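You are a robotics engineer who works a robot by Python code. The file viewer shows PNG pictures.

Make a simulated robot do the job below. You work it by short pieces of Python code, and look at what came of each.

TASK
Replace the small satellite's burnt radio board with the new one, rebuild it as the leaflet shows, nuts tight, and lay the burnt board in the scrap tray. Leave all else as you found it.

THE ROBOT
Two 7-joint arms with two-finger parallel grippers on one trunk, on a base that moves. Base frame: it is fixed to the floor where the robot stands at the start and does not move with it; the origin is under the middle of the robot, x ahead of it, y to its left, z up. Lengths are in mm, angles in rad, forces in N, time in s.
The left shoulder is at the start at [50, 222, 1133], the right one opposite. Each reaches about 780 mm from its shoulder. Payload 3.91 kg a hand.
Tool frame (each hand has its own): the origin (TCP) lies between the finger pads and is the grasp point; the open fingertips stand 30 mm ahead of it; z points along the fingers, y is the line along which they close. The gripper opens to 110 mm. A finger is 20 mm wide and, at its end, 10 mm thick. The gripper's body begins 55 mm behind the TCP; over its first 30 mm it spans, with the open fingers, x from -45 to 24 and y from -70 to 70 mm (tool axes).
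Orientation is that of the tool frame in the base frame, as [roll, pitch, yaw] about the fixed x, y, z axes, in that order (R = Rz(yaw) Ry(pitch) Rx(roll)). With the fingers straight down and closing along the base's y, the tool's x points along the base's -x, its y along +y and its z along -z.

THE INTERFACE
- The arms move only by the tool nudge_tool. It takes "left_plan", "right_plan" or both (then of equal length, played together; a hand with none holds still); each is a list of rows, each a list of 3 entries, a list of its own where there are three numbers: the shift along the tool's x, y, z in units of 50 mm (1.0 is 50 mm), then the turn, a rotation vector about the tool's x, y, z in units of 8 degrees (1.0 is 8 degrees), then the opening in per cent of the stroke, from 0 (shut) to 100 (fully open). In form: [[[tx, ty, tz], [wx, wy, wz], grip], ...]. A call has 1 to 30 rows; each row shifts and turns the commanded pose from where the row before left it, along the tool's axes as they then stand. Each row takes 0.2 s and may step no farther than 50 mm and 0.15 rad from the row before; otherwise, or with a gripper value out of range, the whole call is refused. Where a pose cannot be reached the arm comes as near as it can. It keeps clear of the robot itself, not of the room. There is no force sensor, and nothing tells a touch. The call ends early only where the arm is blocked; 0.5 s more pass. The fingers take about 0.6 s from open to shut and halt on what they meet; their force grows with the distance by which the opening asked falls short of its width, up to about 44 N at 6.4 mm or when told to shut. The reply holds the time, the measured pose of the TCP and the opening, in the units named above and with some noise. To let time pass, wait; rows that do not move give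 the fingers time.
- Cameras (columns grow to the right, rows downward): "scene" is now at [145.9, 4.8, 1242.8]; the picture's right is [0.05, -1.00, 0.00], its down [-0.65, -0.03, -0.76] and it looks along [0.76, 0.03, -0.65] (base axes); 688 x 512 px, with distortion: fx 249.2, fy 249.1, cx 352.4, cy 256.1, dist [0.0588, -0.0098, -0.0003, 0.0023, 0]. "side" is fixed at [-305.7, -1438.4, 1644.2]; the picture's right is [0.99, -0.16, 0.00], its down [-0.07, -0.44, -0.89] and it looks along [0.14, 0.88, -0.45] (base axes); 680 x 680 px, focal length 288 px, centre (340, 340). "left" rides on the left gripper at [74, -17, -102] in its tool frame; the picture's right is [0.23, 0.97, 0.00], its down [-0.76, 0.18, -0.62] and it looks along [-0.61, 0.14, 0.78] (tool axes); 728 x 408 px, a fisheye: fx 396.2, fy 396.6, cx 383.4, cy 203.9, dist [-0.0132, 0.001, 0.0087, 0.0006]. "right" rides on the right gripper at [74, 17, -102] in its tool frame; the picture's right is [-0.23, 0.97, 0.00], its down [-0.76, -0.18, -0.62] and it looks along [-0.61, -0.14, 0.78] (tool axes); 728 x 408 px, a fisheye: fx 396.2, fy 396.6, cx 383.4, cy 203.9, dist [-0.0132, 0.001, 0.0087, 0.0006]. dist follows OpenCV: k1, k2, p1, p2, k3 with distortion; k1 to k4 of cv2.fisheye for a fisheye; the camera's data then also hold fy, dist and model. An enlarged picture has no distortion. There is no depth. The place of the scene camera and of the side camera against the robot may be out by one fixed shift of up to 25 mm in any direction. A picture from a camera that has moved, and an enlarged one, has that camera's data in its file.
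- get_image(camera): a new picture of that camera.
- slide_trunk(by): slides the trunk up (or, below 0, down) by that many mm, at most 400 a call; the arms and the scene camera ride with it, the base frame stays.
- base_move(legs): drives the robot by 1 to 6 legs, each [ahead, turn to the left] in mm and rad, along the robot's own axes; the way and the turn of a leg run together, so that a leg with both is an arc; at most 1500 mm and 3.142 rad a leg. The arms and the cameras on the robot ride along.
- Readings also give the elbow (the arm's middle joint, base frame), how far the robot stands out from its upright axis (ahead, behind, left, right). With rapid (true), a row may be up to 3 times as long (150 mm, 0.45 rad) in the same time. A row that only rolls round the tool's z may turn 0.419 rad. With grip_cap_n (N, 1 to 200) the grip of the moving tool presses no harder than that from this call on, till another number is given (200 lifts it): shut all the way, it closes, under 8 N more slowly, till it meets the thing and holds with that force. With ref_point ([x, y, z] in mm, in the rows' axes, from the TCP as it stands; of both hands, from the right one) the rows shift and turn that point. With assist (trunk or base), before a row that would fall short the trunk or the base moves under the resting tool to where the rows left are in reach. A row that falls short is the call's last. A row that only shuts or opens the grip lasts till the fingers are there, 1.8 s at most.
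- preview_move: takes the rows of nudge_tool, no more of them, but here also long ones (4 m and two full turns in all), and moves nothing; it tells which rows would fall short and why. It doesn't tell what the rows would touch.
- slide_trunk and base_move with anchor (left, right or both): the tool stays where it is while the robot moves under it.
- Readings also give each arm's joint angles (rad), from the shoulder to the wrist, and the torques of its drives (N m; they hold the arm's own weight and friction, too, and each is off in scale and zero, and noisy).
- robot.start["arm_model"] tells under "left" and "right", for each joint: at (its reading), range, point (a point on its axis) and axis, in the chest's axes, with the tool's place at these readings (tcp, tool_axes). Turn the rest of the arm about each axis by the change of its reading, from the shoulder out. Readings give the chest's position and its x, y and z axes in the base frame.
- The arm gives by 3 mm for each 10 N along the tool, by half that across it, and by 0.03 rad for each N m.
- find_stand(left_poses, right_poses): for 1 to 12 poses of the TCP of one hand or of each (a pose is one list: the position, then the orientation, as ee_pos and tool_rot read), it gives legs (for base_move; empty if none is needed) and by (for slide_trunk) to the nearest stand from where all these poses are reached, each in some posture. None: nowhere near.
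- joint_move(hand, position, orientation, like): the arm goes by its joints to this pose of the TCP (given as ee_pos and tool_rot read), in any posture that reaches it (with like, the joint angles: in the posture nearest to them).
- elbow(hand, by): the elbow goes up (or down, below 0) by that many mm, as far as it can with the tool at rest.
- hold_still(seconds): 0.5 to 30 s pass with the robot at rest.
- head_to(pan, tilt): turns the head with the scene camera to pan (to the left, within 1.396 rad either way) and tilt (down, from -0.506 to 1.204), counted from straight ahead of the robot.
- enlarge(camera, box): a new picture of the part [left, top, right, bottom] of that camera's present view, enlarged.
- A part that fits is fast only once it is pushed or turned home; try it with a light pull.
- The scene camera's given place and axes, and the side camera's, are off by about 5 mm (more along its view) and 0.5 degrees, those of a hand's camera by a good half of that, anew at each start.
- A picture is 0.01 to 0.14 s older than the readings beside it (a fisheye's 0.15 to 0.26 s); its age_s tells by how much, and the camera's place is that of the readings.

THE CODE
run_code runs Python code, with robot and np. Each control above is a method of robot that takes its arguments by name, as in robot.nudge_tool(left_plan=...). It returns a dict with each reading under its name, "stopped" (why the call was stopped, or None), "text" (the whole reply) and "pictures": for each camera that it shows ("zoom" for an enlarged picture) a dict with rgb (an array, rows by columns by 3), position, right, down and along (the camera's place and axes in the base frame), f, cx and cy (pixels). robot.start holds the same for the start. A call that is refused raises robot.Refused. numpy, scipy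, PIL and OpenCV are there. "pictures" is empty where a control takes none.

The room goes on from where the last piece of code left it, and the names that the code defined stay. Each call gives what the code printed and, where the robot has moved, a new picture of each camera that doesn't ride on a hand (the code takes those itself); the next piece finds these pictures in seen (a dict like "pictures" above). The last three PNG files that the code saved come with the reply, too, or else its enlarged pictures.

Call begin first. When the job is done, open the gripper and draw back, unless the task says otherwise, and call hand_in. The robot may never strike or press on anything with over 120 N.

Request:
begin()

```text
The code runs in /workdir/runs/start0.
time_s: 0.0
left_ee_pos: [322.3, 113.6, 1092.8]
left_tool_rot: [-3.141, 0.001, 3.14]
left_gripper_width: 110.1
left_joint angles: [1.88, 0.665, -1.356, 2.089, 1.991, -1.791, 1.497]
left_joint torques: [10.44, -0.78, 4.34, -3.69, 0.1, -0.03, -0.19]
left_elbow: [284.7, 390.8, 1212.0]
right_ee_pos: [320.2, -117.5, 1145.3]
right_tool_rot: [-3.141, 0.001, -3.14]
right_gripper_width: 110.0
right_joint angles: [1.82, 0.593, -1.11, 1.984, -1.101, 2.011, -1.595]
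right_joint torques: [9.59, -0.43, 3.68, -1.84, 0.07, -0.1, -0.12]
right_elbow: [298.8, -371.5, 1203.0]
trunk travel left (down, up): [-375.0, 107.0]
robot x, y, heading: [2.9, 0.9, 0.001]
stands out: [373.0, 293.0, 454.0, 442.0]
chest position: [0.4, 0.3, 1133.4]
chest axes: [[1.0, 0.0, 0.0], [0.0, 1.0, 0.0], [0.0, 0.0, 1.0]]
head pan, tilt: [0.045, 0.714]
at 0 s; pictures: scene, side
```

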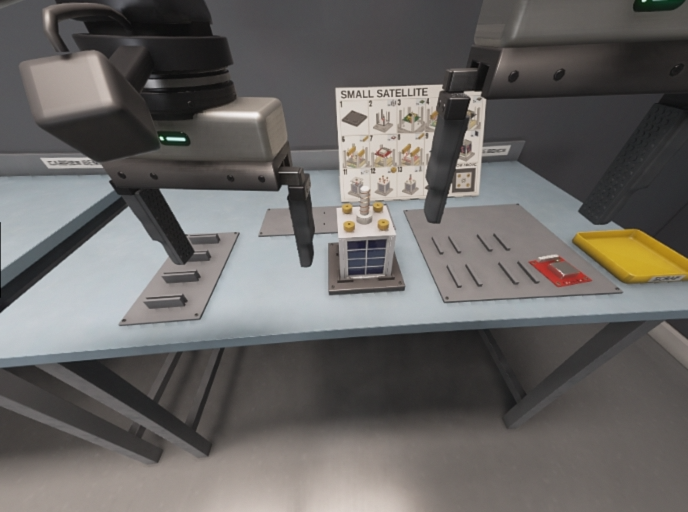

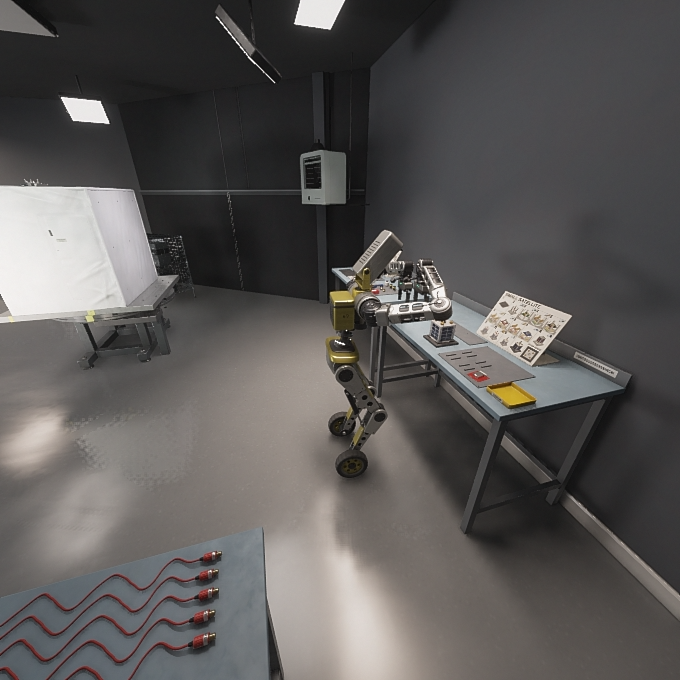

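```python
print(robot.start.keys())
r=robot.enlarge(camera="scene", box=[325,75,495,205])
print(r['text'])
r=robot.enlarge(camera="scene", box=[305,180,425,300])
r=robot.enlarge(camera="side", box=[470,280,580,380])
```

```text
dict_keys(['stopped', 'text', 'time_s', 'left_ee_pos', 'left_tool_rot', 'left_gripper_width', 'left_joint angles', 'left_joint torques', 'left_elbow', 'right_ee_pos', 'right_tool_rot', 'right_gripper_width', 'right_joint angles', 'right_joint torques', 'right_elbow', 'trunk travel left (down, up)', 'robot x, y, heading', 'stands out', 'chest position', 'chest axes', 'head pan, tilt', 'pictures', 'arm_model'])
4.03 times; it has an f, cx and cy of its own
at 0 s; pictures: 002_zoom.png, 003_zoom.png, 004_zoom.png
```

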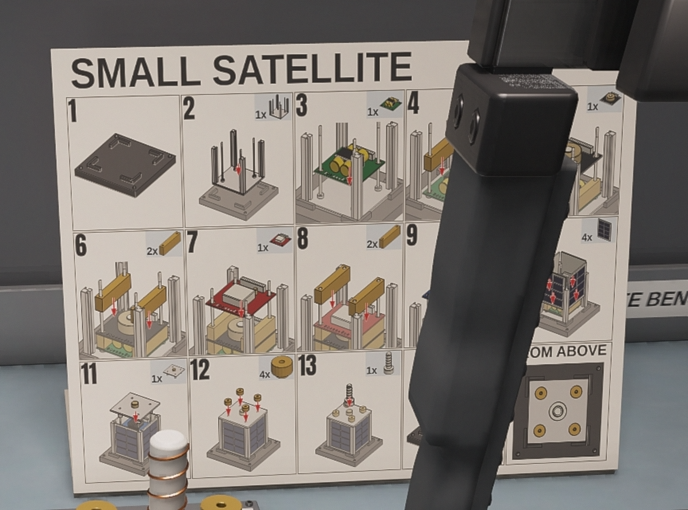

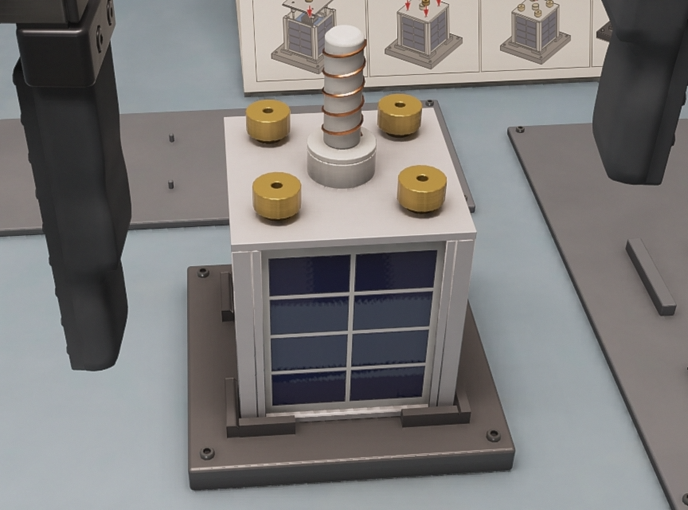

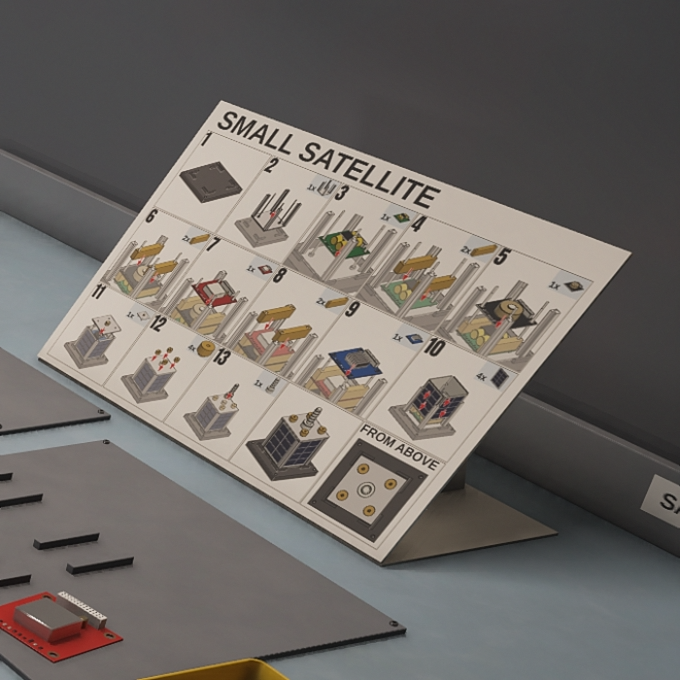

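```python
import numpy as np, cv2, json, time
from PIL import Image
from scipy.spatial.transform import Rotation as Rot
np.set_printoptions(precision=3, suppress=True, linewidth=160)
print(robot.start['arm_model'])
for c in ['left','right']:
    r=robot.get_image(camera=c)
    p=r['pictures'][c]
    print({k:v for k,v in p.items() if k!='rgb'})
    Image.fromarray(p['rgb']).save(f'{c}.png')
print(r['text'])
print({k:v for k,v in robot.start['pictures']['scene'].items() if k!='rgb'})
print(r.keys())
```

```text
{'left': {'at': [1.8792, 0.66567, -1.3556, 2.08864, 1.99194, -1.79018, 1.49679], 'range': [[-1.15192, 2.96706], [-0.40143, 2.56563], [-2.56563, 2.56563], [0.03491, 2.51327], [-2.86234, 2.86234], [-2.00713, 2.00713], [-3.00197, 3.00197]], 'point': [[50.0, 157.8, 0.0], [50.0, 222.2, 0.0], [116.9, 277.4, 21.3], [283.2, 390.7, 78.8], [308.0, 304.1, 106.8], [322.1, 113.5, 149.5], [322.1, 113.5, 94.5]], 'axis': [[0.0, -1.0, 0.0], [-0.3035, 0.0, 0.9528], [-0.7494, -0.6176, -0.2387], [0.4222, -0.168, -0.8908], [-0.0722, 0.9733, -0.2178], [-0.9973, -0.0739, 0.0002], [0.0002, 0.0002, 1.0]], 'slides': [False, False, False, False, False, False, False], 'tcp': [322.1, 113.4, -40.5], 'tool_axes': [[-1.0, -0.0001, 0.0002], [-0.0001, 1.0, -0.0002], [-0.0002, -0.0002, -1.0]]}, 'right': {'at': [1.8202, 0.59411, -1.11055, 1.98444, -1.10078, 2.00992, -1.59471], 'range': [[-1.15192, 2.96706], [-0.40143, 2.56563], [-2.56563, 2.56563], [0.03491, 2.51327], [-2.86234, 2.86234], [-2.00713, 2.00713], [-3.00197, 3.00197]], 'point': [[50.0, -157.8, 0.0], [50.0, -222.2, 0.0], [121.7, -272.2, 18.3], [296.5, -374.0, 71.9], [316.3, -294.9, 119.3], [320.5, -117.7, 202.6], [320.6, -117.7, 147.6]], 'axis': [[0.0, -1.0, 0.0], [0.2468, 0.0, -0.9691], [0.803, -0.5597, 0.2045], [-0.462, -0.3681, 0.8069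], [0.0219, 0.9048, 0.4253], [-0.9997, 0.0242, -0.0001], [0.0001, 0.0001, -1.0]], 'slides': [False, False, False, False, False, False, False], 'tcp': [320.6, -117.7, 12.6], 'tool_axes': [[-1.0, 0.0003, -0.0001], [0.0003, 1.0, 0.0001], [0.0001, 0.0001, -1.0]]}}
{'position': array([ 248.8,   97.5, 1195.4]), 'right': array([-0.228,  0.974, -0.001]), 'down': array([0.76 , 0.179, 0.624]), 'along': array([ 0.608,  0.142, -0.781]), 'f': 396.2, 'cx': 383.4, 'cy': 203.9, 'fy': 396.6, 'dist': array([-0.013,  0.001,  0.009,  0.001]), 'model': 'fisheye', 'age_s': 0.217}
{'position': array([ 247.5,  -99. , 1247.7]), 'right': array([ 0.227,  0.974, -0.001]), 'down': array([ 0.762, -0.177,  0.623]), 'along': array([ 0.606, -0.142, -0.782]), 'f': 396.2, 'cx': 383.4, 'cy': 203.9, 'fy': 396.6, 'dist': array([-0.013,  0.001,  0.009,  0.001]), 'model': 'fisheye', 'age_s': 0.207}
taken
{'position': array([ 145.9,    4.8, 1242.8]), 'right': array([ 0.046, -0.999,  0.   ]), 'down': array([-0.654, -0.03 , -0.756]), 'along': array([ 0.755,  0.035, -0.655]), 'f': 249.2, 'cx': 352.4, 'cy': 256.1, 'fy': 249.1, 'dist': array([ 0.059, -0.01 , -0.   ,  0.002,  0.   ]), 'model': 'radial', 'age_s': 0.128}
dict_keys(['stopped', 'text', 'taken', 'pictures'])
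at 0 s; pictures: left.png, right.png
```

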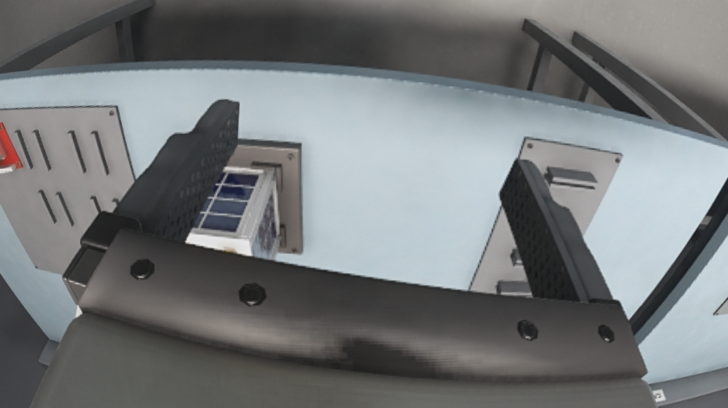

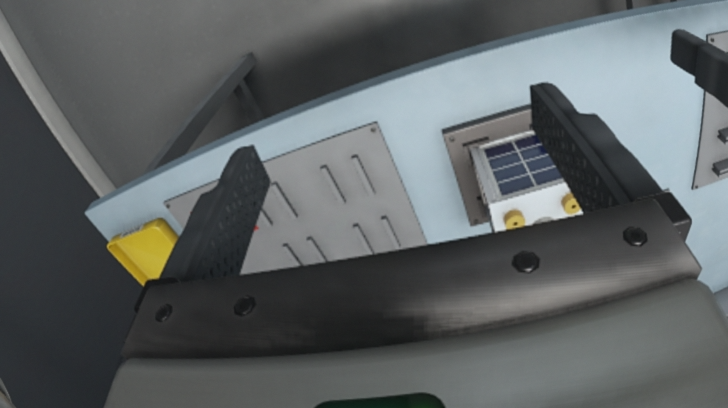

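```python
ST={}
def upd(r):
    for k,v in r.items():
        if k not in('pictures','text'): ST[k]=v
    return r
upd(robot.start)
def rpy2R(a): return Rot.from_euler('xyz',a).as_matrix()
def R2rpy(R): return Rot.from_matrix(R).as_euler('xyz')
def pose(h): return np.array(ST[h+'_ee_pos'],float), rpy2R(ST[h+'_tool_rot'])
RD=np.diag([-1.,1,-1])
def Rz(a): return Rot.from_euler('z',a,degrees=True).as_matrix()
def Ry(a): return Rot.from_euler('y',a,degrees=True).as_matrix()
def Rx(a): return Rot.from_euler('x',a,degrees=True).as_matrix()
def down(yaw=0): return Rz(yaw)@RD
GR={'left':100.,'right':100.}
CMD={h:pose(h) for h in('left','right')}
U=np.deg2rad(8)
def mkrows(p0,R0,p1,R1,g,step=40,astep=0.13,n=None):
    d=np.linalg.norm(p1-p0); rv=Rot.from_matrix(R0.T@R1).as_rotvec(); a=np.linalg.norm(rv)
    if n is None: n=max(1,int(np.ceil(max(d/step,a/astep)-1e-9)))
    rows=[];R=R0
    for i in range(n):
        t=R.T@(p1-p0)/n
        rows.append([(t/50).tolist(),(rv/n/U).tolist(),float(g)])
        R=R@Rot.from_rotvec(rv/n).as_matrix()
    return rows
def show(h):
    p,R=pose(h); e=Rot.from_matrix(R@CMD[h][1].T).as_rotvec()
    print(h,'pos',p,'rpy',np.rad2deg(ST[h+'_tool_rot']).round(1),'w',ST[h+'_gripper_width'],'err',(p-CMD[h][0]).round(1),np.rad2deg(e).round(2),'t',ST['time_s'])
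def play(h,rows,**kw):
    r=None
    for i in range(0,len(rows),30):
        r=upd(robot.nudge_tool(**{h+'_plan':rows[i:i+30]},**kw))
        if r['stopped']:
            print('STOPPED',r['stopped']); CMD[h]=pose(h); break
    return r
def go(h,p=None,R=None,g=None,step=40,astep=0.13,quiet=False,n=None,**kw):
    p0,R0=CMD[h]
    p=p0 if p is None else np.array(p,float); R=R0 if R is None else R
    if g is not None: GR[h]=float(g)
    rows=mkrows(p0,R0,p,R,GR[h],step,astep,n)
    CMD[h]=(p.copy(),R.copy())
    r=play(h,rows,**kw)
    if not quiet: show(h)
    return r
r=go('left',[300,330,1150],down())
print(r['text'])
r=go('right',[300,-330,1170],down())
print(r['text'])
```

```text
left pos [ 299.2  331.7 1148.6] rpy [-179.8   -0.1  179.9] w 110.1 err [-0.8  1.7 -1.4] [-0.21  0.06 -0.09] t 1.8
time_s: 1.8
left_ee_pos: [299.2, 331.7, 1148.6]
left_tool_rot: [-3.138, -0.001, 3.14]
left_gripper_width: 110.1
left_joint angles: [2.475, 1.318, -1.813, 2.039, 2.087, -2.021, 0.815]
left_joint torques: [6.12, -6.58, 4.06, -3.61, 0.04, -0.11, -0.15]
left_elbow: [111.1, 505.5, 1205.0]
right_ee_pos: [320.2, -117.4, 1145.4]
right_tool_rot: [-3.141, 0.001, -3.14]
right_gripper_width: 110.0
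right_joint angles: [1.819, 0.595, -1.112, 1.988, -1.103, 2.007, -1.595]
right_joint torques: [9.14, -0.36, 3.64, -1.49, 0.02, -0.08, -0.12]
right_elbow: [298.5, -373.2, 1205.1]
left joints allow a turn about the tool's z of: [3.665, -2.269]
trunk travel left (down, up): [-375.0, 107.0]
robot x, y, heading: [2.9, 0.9, 0.001]
stands out: [373.0, 293.0, 570.0, 442.0]
chest position: [0.2, 0.2, 1134.8]
chest axes: [[1.0, 0.0, -0.0001], [0.0, 1.0, -0.0001], [0.0001, 0.0001, 1.0]]
head pan, tilt: [0.045, 0.714]
right pos [ 301.5 -331.8 1172.5] rpy [ 179.8   -0.1 -179.9] w 110.0 err [ 1.5 -1.8  2.5] [0.21 0.11 0.09] t 3.4
time_s: 3.4
left_ee_pos: [298.7, 330.8, 1148.4]
left_tool_rot: [3.141, -0.002, 3.141]
left_gripper_width: 110.1
left_joint angles: [2.536, 1.307, -1.88, 2.037, 2.094, -2.009, 0.808]
left_joint torques: [6.91, -7.01, 3.99, -4.13, 0.2, -0.15, -0.16]
left_elbow: [111.0, 504.1, 1207.3]
right_ee_pos: [301.5, -331.8, 1172.5]
right_tool_rot: [3.138, -0.002, -3.14]
right_gripper_width: 110.0
right_joint angles: [2.691, 1.248, -2.012, 1.97, -0.993, 2.011, -2.365]
right_joint torques: [5.17, -5.14, 3.73, -2.23, 0.03, -0.16, -0.16]
right_elbow: [107.2, -496.7, 1227.8]
right joints allow a turn about the tool's z of: [5.411, -0.524]
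trunk travel left (down, up): [-375.0, 107.0]
robot x, y, heading: [2.9, 0.9, 0.001]
stands out: [349.0, 293.0, 570.0, 566.0]
chest position: [0.9, 0.1, 1133.0]
chest axes: [[1.0, 0.0, -0.0001], [0.0, 1.0, 0.0001], [0.0001, -0.0001, 1.0]]
head pan, tilt: [0.045, 0.714]
at 3 s; pictures: scene, side
```

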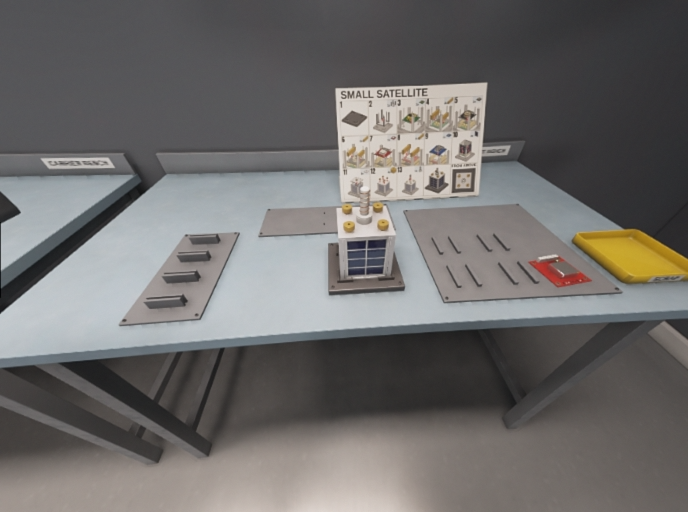

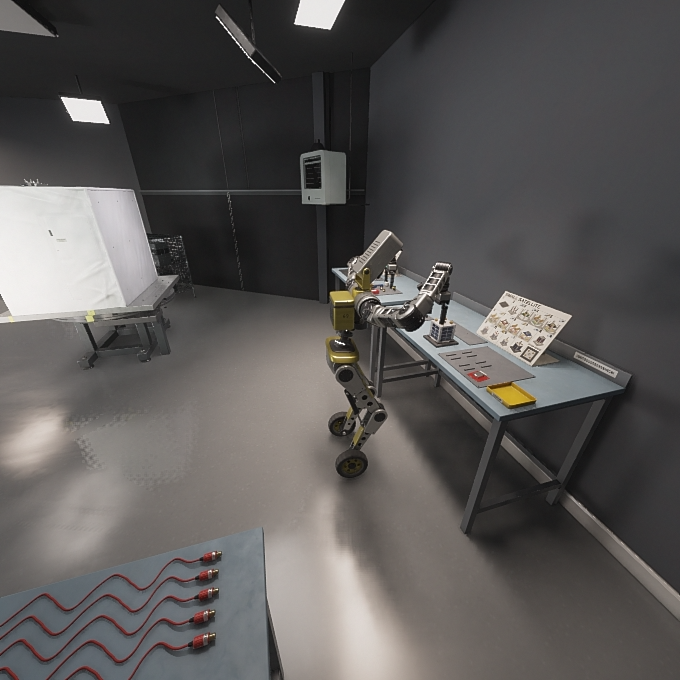

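```python
r=robot.enlarge(camera="scene", box=[330,80,492,202])
r=robot.enlarge(camera="scene", box=[335,95,425,170])
r=robot.enlarge(camera="scene", box=[400,95,490,170])
print(r['text'], r['pictures']['zoom']['rgb'].shape)
```

```text
6.96 times; it has an f, cx and cy of its own (510, 688, 3)
at 3 s; pictures: 010_zoom.png, 011_zoom.png, 012_zoom.png
```

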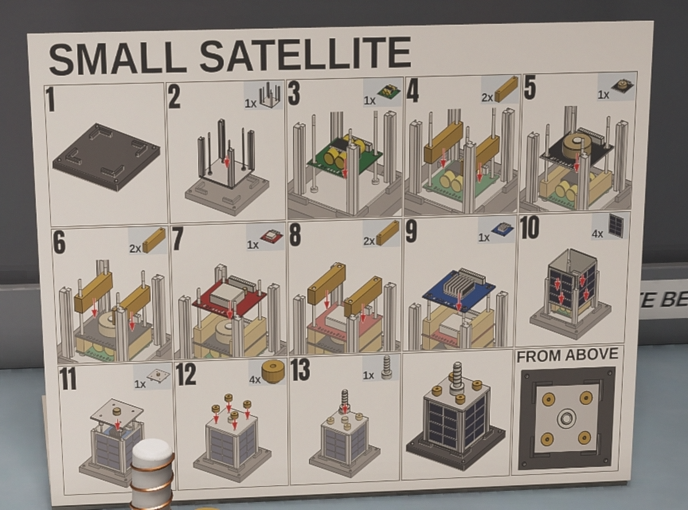

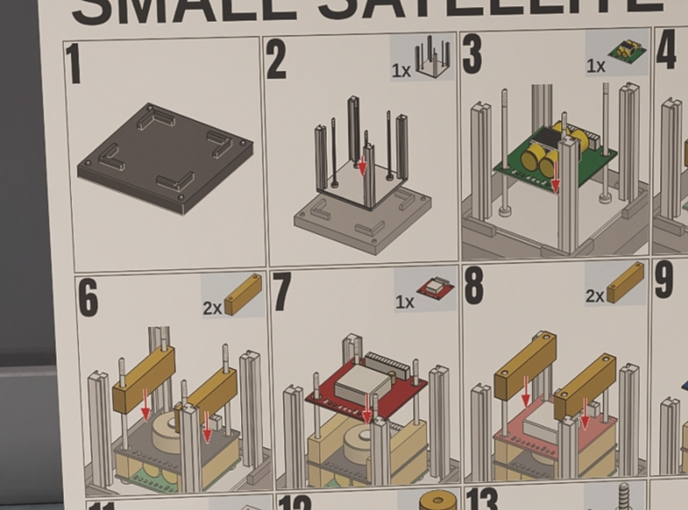

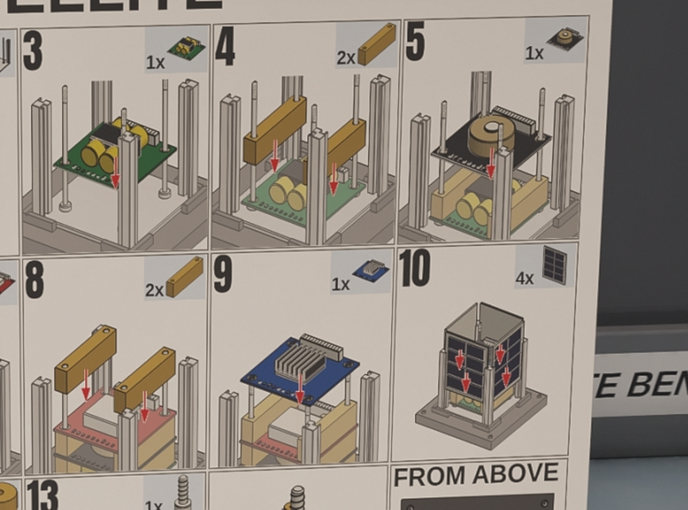

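```python
r=robot.enlarge(camera="scene", box=[100,215,260,335])
r=robot.enlarge(camera="scene", box=[250,185,410,305])
r=robot.enlarge(camera="scene", box=[400,180,640,320])
```

```text
at 3 s; pictures: 013_zoom.png, 014_zoom.png, 015_zoom.png
```

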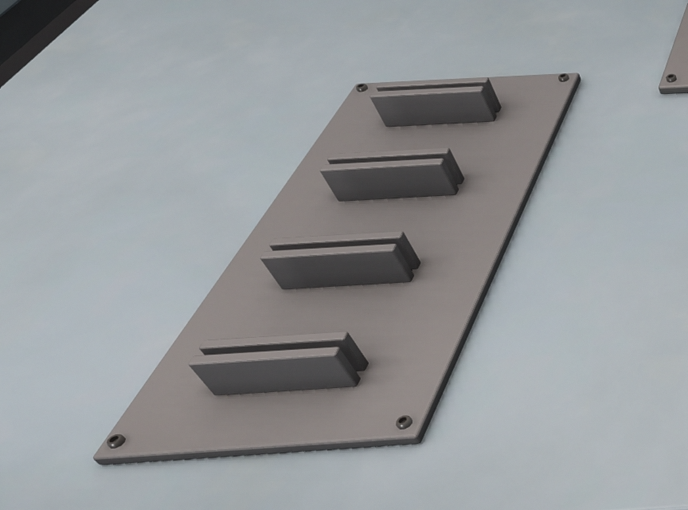

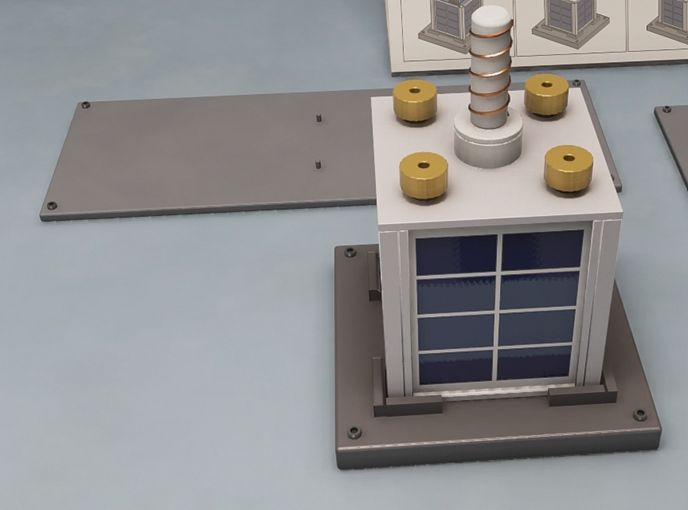

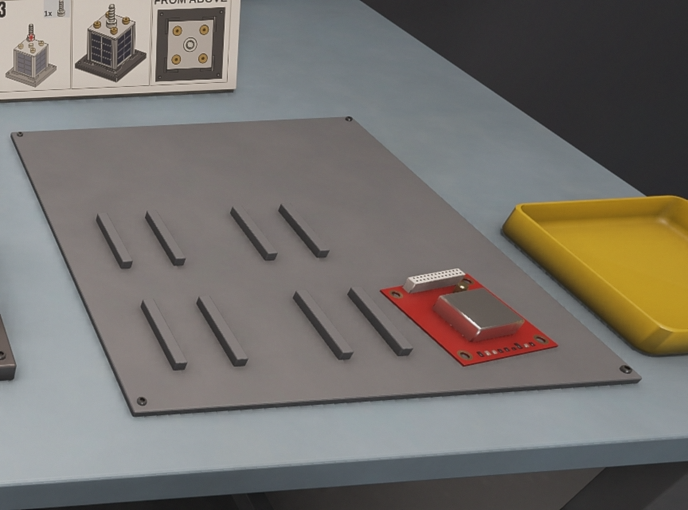

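```python
r=robot.enlarge(camera="scene", box=[515,235,605,300])
r=robot.enlarge(camera="scene", box=[560,205,688,300])
r=robot.enlarge(camera="scene", box=[385,135,485,205])
```

```text
at 3 s; pictures: 016_zoom.png, 017_zoom.png, 018_zoom.png
```

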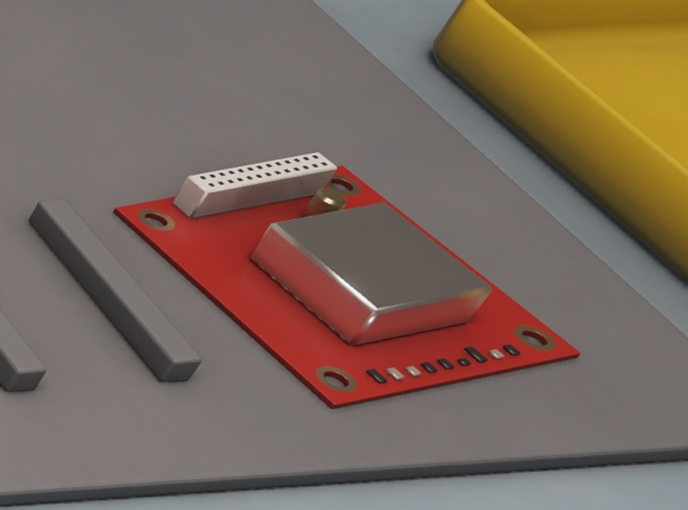

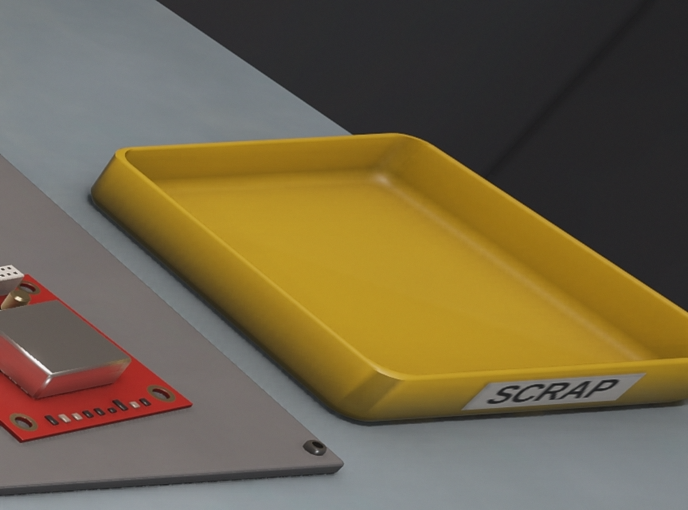

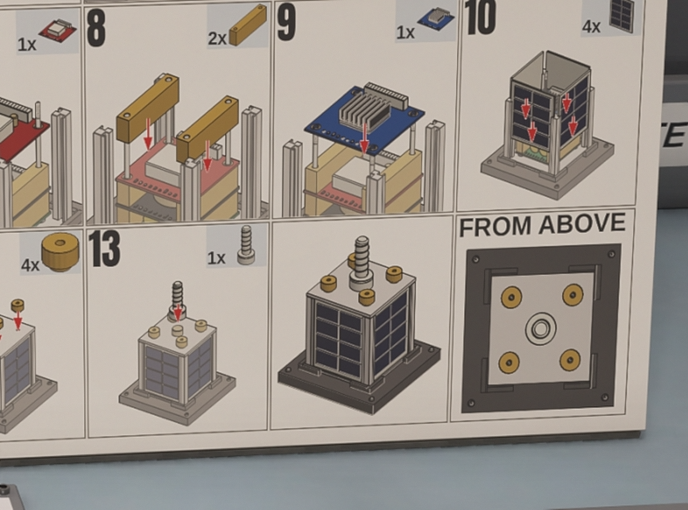

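```python
def camR(p): return np.array([p['right'],p['down'],p['along']],float).T
def Kof(p): return np.array([[p['f'],0,p['cx']],[0,p.get('fy',p['f']),p['cy']],[0,0,1.]])
def nrm(p,uv):
    uv=np.array(uv,float).reshape(-1,1,2); m=p.get('model')
    if m=='fisheye' and 'dist' in p: x=cv2.fisheye.undistortPoints(uv,Kof(p),np.array(p['dist'],float)).reshape(-1,2)
    elif m=='radial' and 'dist' in p: x=cv2.undistortPoints(uv,Kof(p),np.array(p['dist'],float)).reshape(-1,2)
    else: x=(uv.reshape(-1,2)-[p['cx'],p['cy']])/[p['f'],p.get('fy',p['f'])]
    return np.c_[x,np.ones(len(x))]
def ray(p,uv):
    d=camR(p)@nrm(p,uv)[0]; return np.array(p['position'],float), d/np.linalg.norm(d)
def onz(p,uv,z):
    o,d=ray(p,uv); return o+d*(z-o[2])/d[2]
def proj(p,P):
    P=np.array(P,float).reshape(-1,3); X=(P-p['position'])@np.linalg.inv(camR(p)).T; m=p.get('model')
    x=X[:,:2]/X[:,2:]
    if m=='fisheye' and 'dist' in p: return cv2.fisheye.distortPoints(x.reshape(-1,1,2),Kof(p),np.array(p['dist'],float)).reshape(-1,2)
    if m=='radial' and 'dist' in p: return cv2.projectPoints(X,np.zeros(3),np.zeros(3),Kof(p),np.array(p['dist'],float))[0].reshape(-1,2)
    return x*[p['f'],p.get('fy',p['f'])]+[p['cx'],p['cy']]
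def tri(obs):
    A=np.zeros((3,3));b=np.zeros(3);rs=[ray(p,uv) for p,uv in obs]
    for o,d in rs:
        M=np.eye(3)-np.outer(d,d);A+=M;b+=M@o
    P=np.linalg.solve(A,b)
    return P,[float(np.linalg.norm(np.cross(P-o,d)).round(2)) for o,d in rs]
S0=seen['scene'];SD=seen['side']
z=r['pictures']['zoom']; print({k:v for k,v in z.items() if k!='rgb'})
print(tri([(S0,(365,187)),(SD,(446,308))]))
print(tri([(S0,(621,293)),(SD,(481,390))]))
print(tri([(S0,(405,211)),(SD,(486,348))]))
print(tri([(S0,(404,287)),(SD,(436,346))]))
r=robot.enlarge(camera="side", box=[400,290,540,430]); Zs=r['pictures']['zoom']
```

```text
{'position': array([ 146. ,    4.7, 1242.2]), 'right': array([ 0.046, -0.999, -0.   ]), 'down': array([-0.654, -0.03 , -0.756]), 'along': array([ 0.755,  0.035, -0.655]), 'f': 1752.0, 'cx': -224.7, 'cy': 850.6, 'age_s': 0.119}
(array([ 536.283,    2.407, 1063.728]), [6.6, 6.6])
(array([ 496.242, -486.639,  860.281]), [4.2, 4.2])
(array([ 767.694, -116.797,  864.276]), [10.68, 10.68])
(array([473.394, -79.865, 876.281]), [5.09, 5.09])
at 3 s; pictures: 019_zoom.png
```

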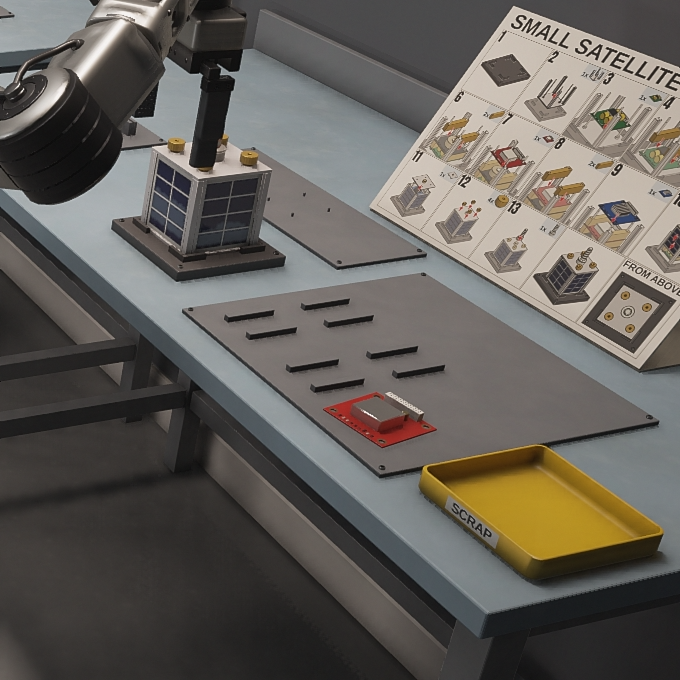

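```python
r=robot.enlarge(camera="side", box=[290,220,560,490]); Zs=r['pictures']['zoom']
for name,uv in dict(tfl=(0,366),tfm=(340,335),tfr=(680,315),rackFL=(120,324),rackFR=(200,319),rackBR=(239,233),slot1=(167,305),slot4=(205,243),bm1=(259,236),bm2=(266,210),pin1=(324,224),pin2=(324,213),m1=(444,302),m2=(622,293),m3=(405,211),m4=(510,204),tray=(635,262),leaf=(342,203),leaf2=(479,197)).items():
    print(name,onz(S0,uv,860))
```

```text
tfl [313.844 536.93  860.   ]
tfm [379.958  36.751 860.   ]
tfr [ 455.882 -549.968  860.   ]
rackFL [388.928 418.999 860.   ]
rackFR [402.719 289.334 860.   ]
rackBR [664.558 323.191 860.   ]
slot1 [431.226 365.24  860.   ]
slot4 [619.023 388.455 860.   ]
bm1 [654.282 267.891 860.   ]
bm2 [782.505 289.311 860.   ]
pin1 [717.606 109.022 860.   ]
pin2 [774.779 116.542 860.   ]
m1 [ 460.52  -156.177  860.   ]
m2 [ 502.354 -492.684  860.   ]
m3 [ 795.955 -120.206  860.   ]
m4 [ 845.119 -433.352  860.   ]
tray [ 594.629 -582.762  860.   ]
leaf [835.912  68.593 860.   ]
leaf2 [ 887.849 -358.821  860.   ]
at 3 s; pictures: 020_zoom.png
```

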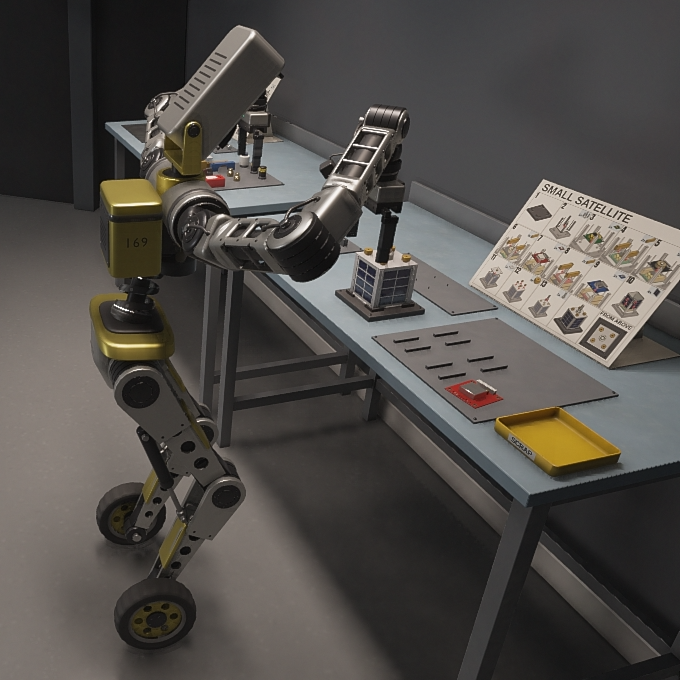

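```python
r=upd(robot.slide_trunk(by=70)); print(r['stopped'])
r=upd(robot.base_move(legs=[[0,-0.29],[170,0],[0,0.41]])); print(r['text'])
r=upd(robot.head_to(pan=0.0,tilt=0.85))
CMD={h:pose(h) for h in('left','right')}
```

```text
None
time_s: 8.8
left_ee_pos: [420.2, 318.9, 1219.3]
left_tool_rot: [3.141, 0.002, -3.014]
left_gripper_width: 110.1
left_joint angles: [2.52, 1.311, -1.866, 2.039, 2.091, -2.012, 0.81]
left_joint torques: [6.98, -6.06, 3.82, -3.9, 0.12, -0.07, -0.22]
left_elbow: [208.6, 467.8, 1277.4]
right_ee_pos: [506.8, -336.6, 1243.1]
right_tool_rot: [-3.141, 0.0, -3.013]
right_gripper_width: 110.0
right_joint angles: [2.677, 1.246, -1.998, 1.972, -0.997, 2.012, -2.36]
right_joint torques: [5.75, -5.16, 3.62, -2.15, 0.09, -0.11, -0.12]
right_elbow: [336.8, -527.6, 1299.4]
trunk travel left (down, up): [-445.0, 37.0]
robot x, y, heading: [165.1, -46.3, 0.125]
stands out: [349.0, 293.0, 570.0, 565.0]
chest position: [165.4, -46.9, 1203.9]
chest axes: [[0.9918, 0.1274, 0.0001], [-0.1274, 0.9918, -0.0002], [-0.0001, 0.0002, 1.0]]
head pan, tilt: [0.045, 0.714]
at 10 s; pictures: scene, side
```

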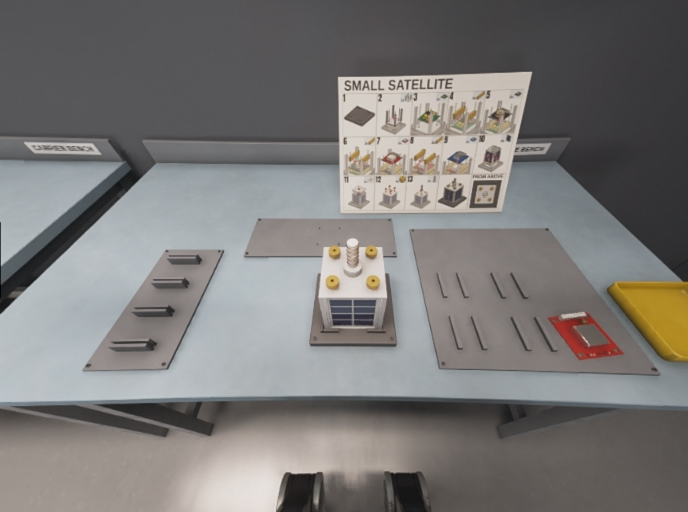

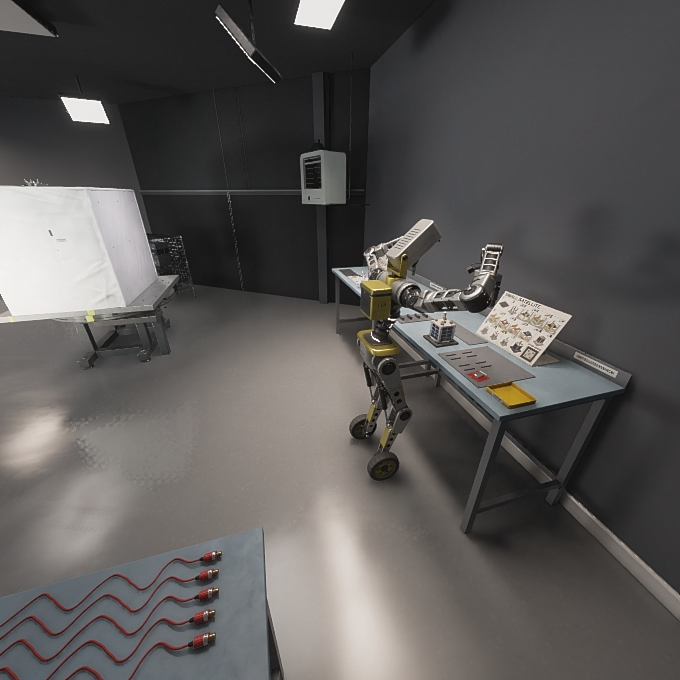

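```python
S1=seen['scene']
def zoom(cam,box):
    r=robot.enlarge(camera=cam, box=[float(b) for b in box]); return r['pictures']['zoom']
Z1=zoom('scene',[285,230,421,350])
Z2=zoom('scene',[335,140,445,220])
Z3=zoom('scene',[405,135,515,215])
print(S1['position'],S1['along'])
```

```text
[ 302.   -30.4 1299.3] [ 0.654  0.084 -0.752]
at 10 s; pictures: 025_zoom.png, 026_zoom.png, 027_zoom.png
```

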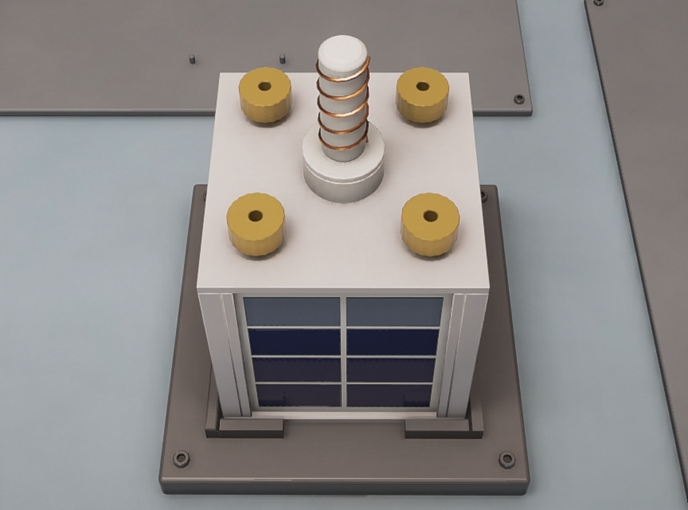

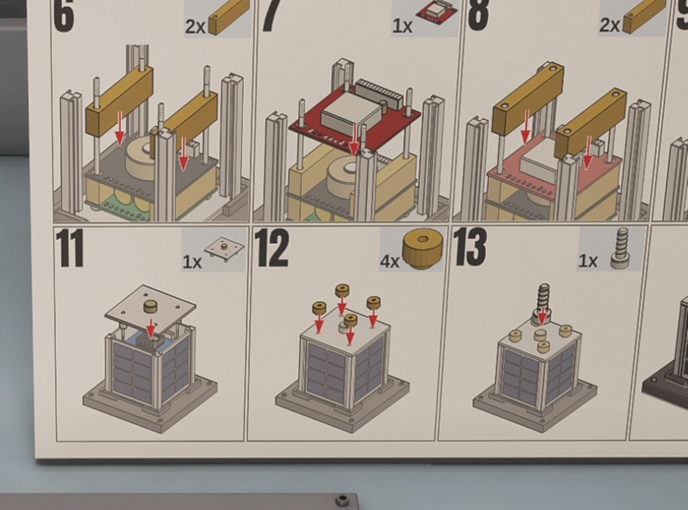

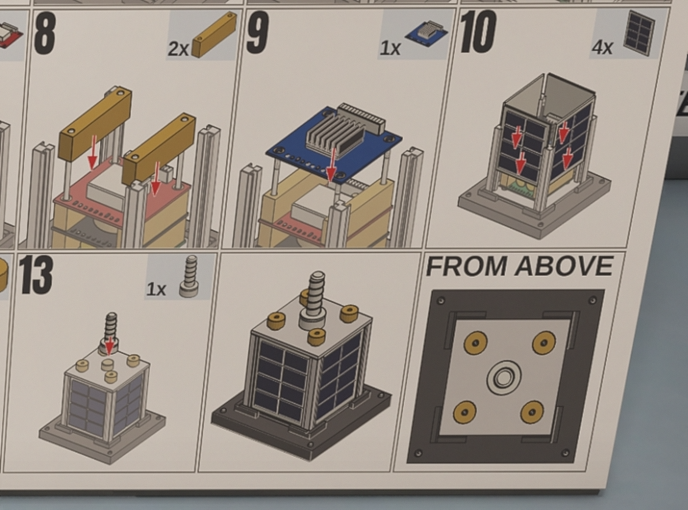

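```python
for a,b in [((349,227),(332,283)),((383,224),(373,283)),((347,208),(335,250)),((378,206),(371,250)),((365,187),(352,242))]:
    print(tri([(S0,a),(S1,b)]))
TH=7.2; C0=np.array([535.,0,0])
def T(u,v,z): return C0+Rz(TH)@np.array([u,v,z],float)
def Ti(P): return (np.array(P,float)-C0)@Rz(TH)
def D(yaw=0): return down(TH+yaw)
def shot(cam,name=None):
    p=robot.get_image(camera=cam)['pictures'][cam]
    if name: Image.fromarray(p['rgb']).save(name+'.png')
    return p
r=go('right',T(-50,-40,1150),D(0))
print(r['text'])
p=shot('right','a')
```

```text
(array([511.408,  27.407, 992.917]), [0.05, 0.05])
(array([516.001, -32.655, 997.733]), [0.62, 0.62])
(array([579.576,  35.092, 991.215]), [0.18, 0.18])
(array([583.865, -25.336, 994.778]), [0.24, 0.24])
(array([ 540.506,    1.298, 1054.344]), [0.36, 0.36])
right pos [ 489.4  -45.2 1149.7] rpy [-179.8   -0.1 -172.7] w 110.0 err [-1.   0.8 -0.3] [-0.21  0.03  0.05] t 11.9
time_s: 11.9
left_ee_pos: [420.2, 318.8, 1219.5]
left_tool_rot: [3.141, 0.002, -3.014]
left_gripper_width: 110.1
left_joint angles: [2.52, 1.311, -1.864, 2.037, 2.091, -2.012, 0.81]
left_joint torques: [6.55, -5.92, 3.64, -3.95, 0.16, -0.03, -0.22]
left_elbow: [208.6, 467.8, 1277.4]
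right_ee_pos: [489.4, -45.2, 1149.7]
right_tool_rot: [-3.138, -0.001, -3.015]
right_gripper_width: 110.0
right_joint angles: [2.365, 0.367, -1.911, 1.977, -0.881, 1.314, -1.754]
right_joint torques: [8.81, 0.69, 3.56, -2.83, -0.05, -0.16, -0.15]
right_elbow: [460.2, -324.3, 1402.8]
right joints allow a turn about the tool's z of: [5.411, -1.396]
trunk travel left (down, up): [-445.0, 37.0]
robot x, y, heading: [165.1, -46.3, 0.125]
stands out: [366.0, 293.0, 570.0, 373.0]
chest position: [165.5, -47.1, 1203.6]
chest axes: [[0.9918, 0.1277, 0.0], [-0.1277, 0.9918, 0.0001], [0.0, -0.0001, 1.0]]
head pan, tilt: [0.0, 0.852]
at 12 s; pictures: scene, side, a.png
```

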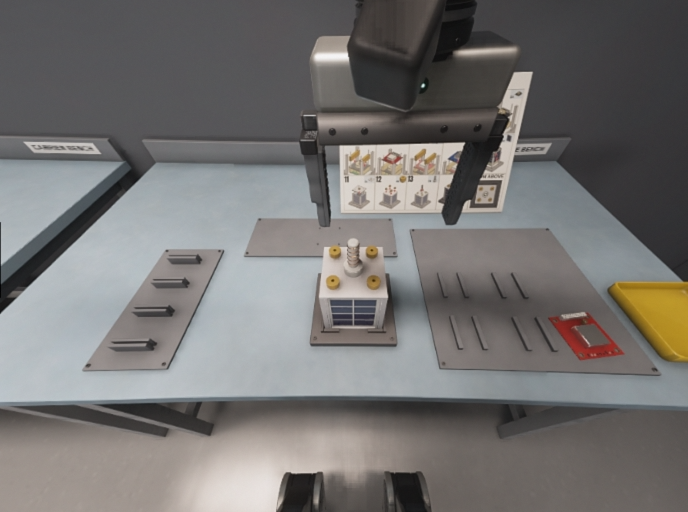

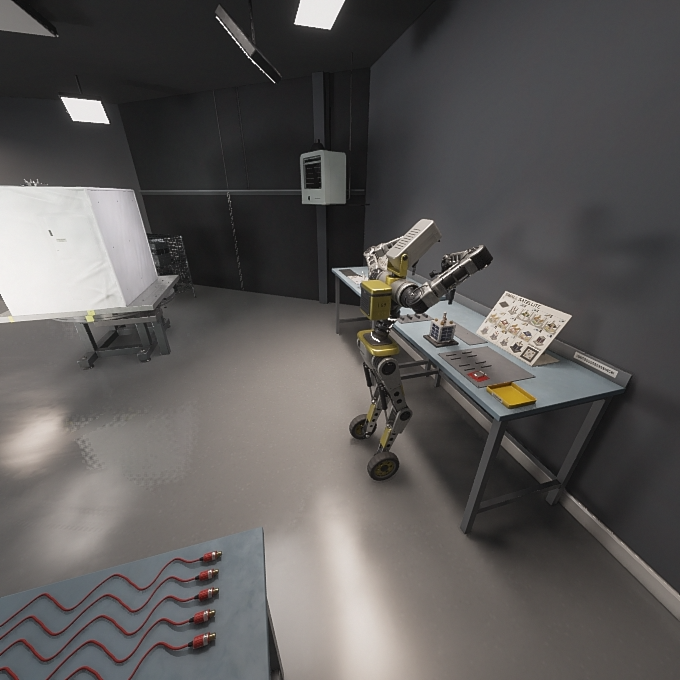

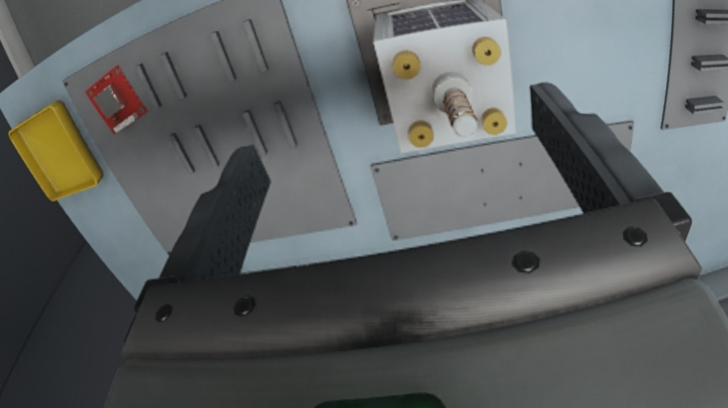

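```python
def zoomat(cam,P,half,pic=None):
    if pic is None: pic=shot(cam)
    uv=proj(pic,P)[0]; d=np.linalg.norm(np.array(P)-pic['position']); h=half/d*pic['f']
    H,W=pic['rgb'].shape[:2]; hw=h*W/H
    b=[uv[0]-hw,uv[1]-h,uv[0]+hw,uv[1]+h]
    if b[0]<0: b[2]-=b[0];b[0]=0
    if b[1]<0: b[3]-=b[1];b[1]=0
    if b[2]>W: b[0]-=b[2]-W;b[2]=W
    if b[3]>H: b[1]-=b[3]-H;b[3]=H
    b=[max(b[0],0),max(b[1],0),b[2],b[3]]
    return zoom(cam,b)
def nutholes(p):
    im=p['rgb']; hsv=cv2.cvtColor(im,cv2.COLOR_RGB2HSV)
    m=((hsv[...,0]>14)&(hsv[...,0]<35)&(hsv[...,1]>90)).astype(np.uint8)
    m=cv2.morphologyEx(m,cv2.MORPH_OPEN,np.ones((3,3)))
    cs,_=cv2.findContours(m,cv2.RETR_EXTERNAL,cv2.CHAIN_APPROX_NONE); out=[]
    g=im[...,:2].mean(2).astype(np.float32)
    for c in cs:
        A=cv2.contourArea(c)
        if A<400: continue
        mm=np.zeros(m.shape,np.uint8); cv2.fillConvexPoly(mm,cv2.convexHull(c),1)
        k=int(np.sqrt(A)*0.16)*2+1
        me=cv2.erode(mm,cv2.getStructuringElement(cv2.MORPH_ELLIPSE,(k,k)))
        if me.sum()<20: continue
        gb=cv2.GaussianBlur(g,(0,0),1.0)
        hi=np.percentile(g[me>0],70); 
        # dark blob enclosed by brighter top face
        bh=cv2.morphologyEx(gb,cv2.MORPH_CLOSE,cv2.getStructuringElement(cv2.MORPH_ELLIPSE,(k+4,k+4)))-gb
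        bh[me==0]=0; mx=bh.max()
        if mx<15: continue
        n,lab=cv2.connectedComponents((bh>mx*0.35).astype(np.uint8))
        l=lab.flat[bh.argmax()]; ys,xs=np.nonzero(lab==l)
        out.append((xs.mean(),ys.mean(),len(xs)))
    return out
NUT={'FL':[512,27.4,994.5],'FR':[518,-32.6,994.5],'BL':[578,35,994.5],'BR':[585,-25.3,994.5]}
z=zoomat('right',[547,1,994],65)
h=nutholes(z); print(h); print(proj(z,list(NUT.values())))
print(repr(z['right'].tolist()), z['position'].tolist())
```

```text
[(np.float64(260.86607142857144), np.float64(428.74107142857144), 112), (np.float64(413.4188034188034), np.float64(398.37606837606836), 117), (np.float64(233.44444444444446), np.float64(281.7962962962963), 162), (np.float64(406.5357142857143), np.float64(242.67261904761904), 168)]
[[406.045 294.036]
 [227.694 329.078]
 [413.337 461.757]
 [257.733 490.096]]
[0.1029, 0.9946, -0.0035] [414.5, -35.5, 1251.1]
at 12 s; pictures: 032_zoom.png
```

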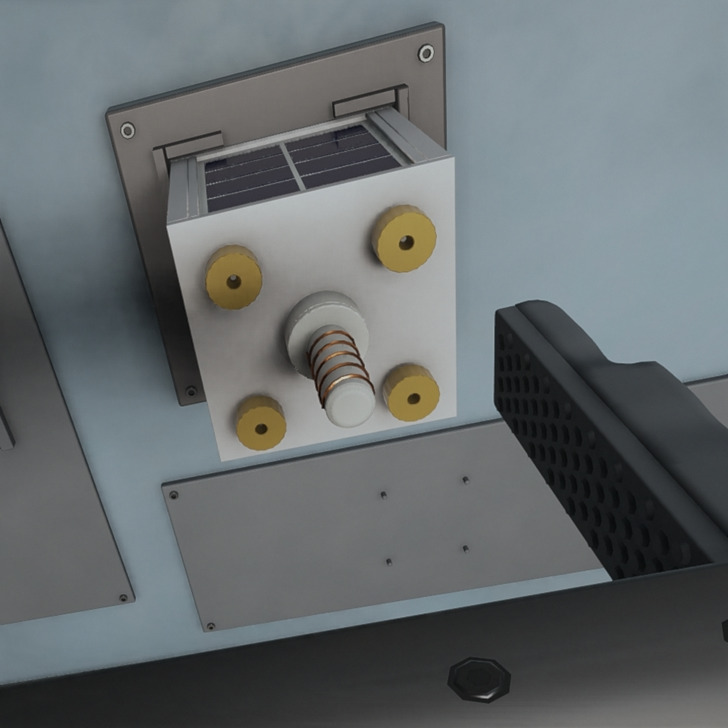

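```python
def nutholes(p):
    im=p['rgb']; hsv=cv2.cvtColor(im,cv2.COLOR_RGB2HSV)
    m=((hsv[...,0]>14)&(hsv[...,0]<35)&(hsv[...,1]>90)).astype(np.uint8)
    m=cv2.morphologyEx(m,cv2.MORPH_OPEN,np.ones((3,3)))
    cs,_=cv2.findContours(m,cv2.RETR_EXTERNAL,cv2.CHAIN_APPROX_NONE); out=[]
    f=im.astype(np.float32); g=f[...,:2].mean(2)-f[...,2]
    gb=cv2.GaussianBlur(g,(0,0),0.8)
    for c in cs:
        A=cv2.contourArea(c)
        if A<400 or A>60000: continue
        mm=np.zeros(m.shape,np.uint8); cv2.fillConvexPoly(mm,cv2.convexHull(c),1)
        k=int(np.sqrt(A)*0.16)*2+1
        me=cv2.erode(mm,cv2.getStructuringElement(cv2.MORPH_ELLIPSE,(k//2*1|1,k//2*1|1)))
        if me.sum()<20: continue
        bh=cv2.morphologyEx(gb,cv2.MORPH_CLOSE,cv2.getStructuringElement(cv2.MORPH_ELLIPSE,(k+4,k+4)))-gb
        bh[me==0]=0; mx=bh.max()
        if mx<15: continue
        n,lab=cv2.connectedComponents((bh>mx*0.35).astype(np.uint8))
        l=lab.flat[bh.argmax()]; ys,xs=np.nonzero(lab==l)
        out.append((float(xs.mean()),float(ys.mean()),len(xs)))
    return out
VIEWS=[]
def collect(h,P=(530,0,990),half=55):
    robot.hold_still(seconds=0.5)
    z=zoomat(h,P,half); z['hand']=h; z['det']=nutholes(z); VIEWS.append(z); return z
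def lookpose(h,target,dist,yaw,tx=0,ty=0):
    # tool pose so that the target lies 'dist' along tool z (slightly toward the camera side)
    R=Rz(TH+yaw)@Rx(tx)@Ry(ty)@RD
    p=np.array(target)-R@np.array([-25,0,dist])
    return p,R
tg=[530,0,990]
for yaw,tx,ty,d in [(0,0,0,140),(45,0,0,140),(90,0,0,140),(-40,0,0,140)]:
    p,R=lookpose('right',tg,d,yaw,tx,ty); go('right',p,R); z=collect('right'); print(np.round(z['det'],1).tolist())
```

```text
right pos [ 504.9   -1.8 1130.8] rpy [-179.9   -0.1 -172.7] w 110.0 err [-0.3  1.3  0.8] [-0.1   0.05  0.05] t 12.8
[[293.4, 495.3, 153.0], [469.9, 459.0, 170.0], [239.7, 320.0, 223.0], [441.7, 272.2, 249.0]]
right pos [ 513.5  -19.4 1131. ] rpy [ 179.9    0.1 -127.7] w 110.0 err [-1.2  0.4  1. ] [0.14 0.08 0.09] t 15.1
[[376.0, 497.9, 150.0], [217.4, 409.9, 183.0], [484.7, 349.3, 214.0], [314.3, 236.7, 278.0]]
right pos [ 529.8  -22.7 1128.9] rpy [179.9   0.1 -90.5] w 110.0 err [-3.3  2.1 -1.1] [ 0.05  0.15 -7.73] t 17.5
[[287.1, 480.3, 165.0], [207.2, 308.1, 234.0]]
right pos [ 510.7   17.4 1128.7] rpy [-179.8    0.1  139.6] w 110.0 err [ 1.7  3.9 -1.3] [-0.23  0.03 -7.63] t 21.9
[[407.0, 502.7, 141.0], [248.8, 423.0, 181.0], [513.3, 353.0, 200.0], [341.2, 250.2, 258.0]]
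at 22 s; pictures: scene, side, 040_zoom.png, 044_zoom.png, 048_zoom.png
```

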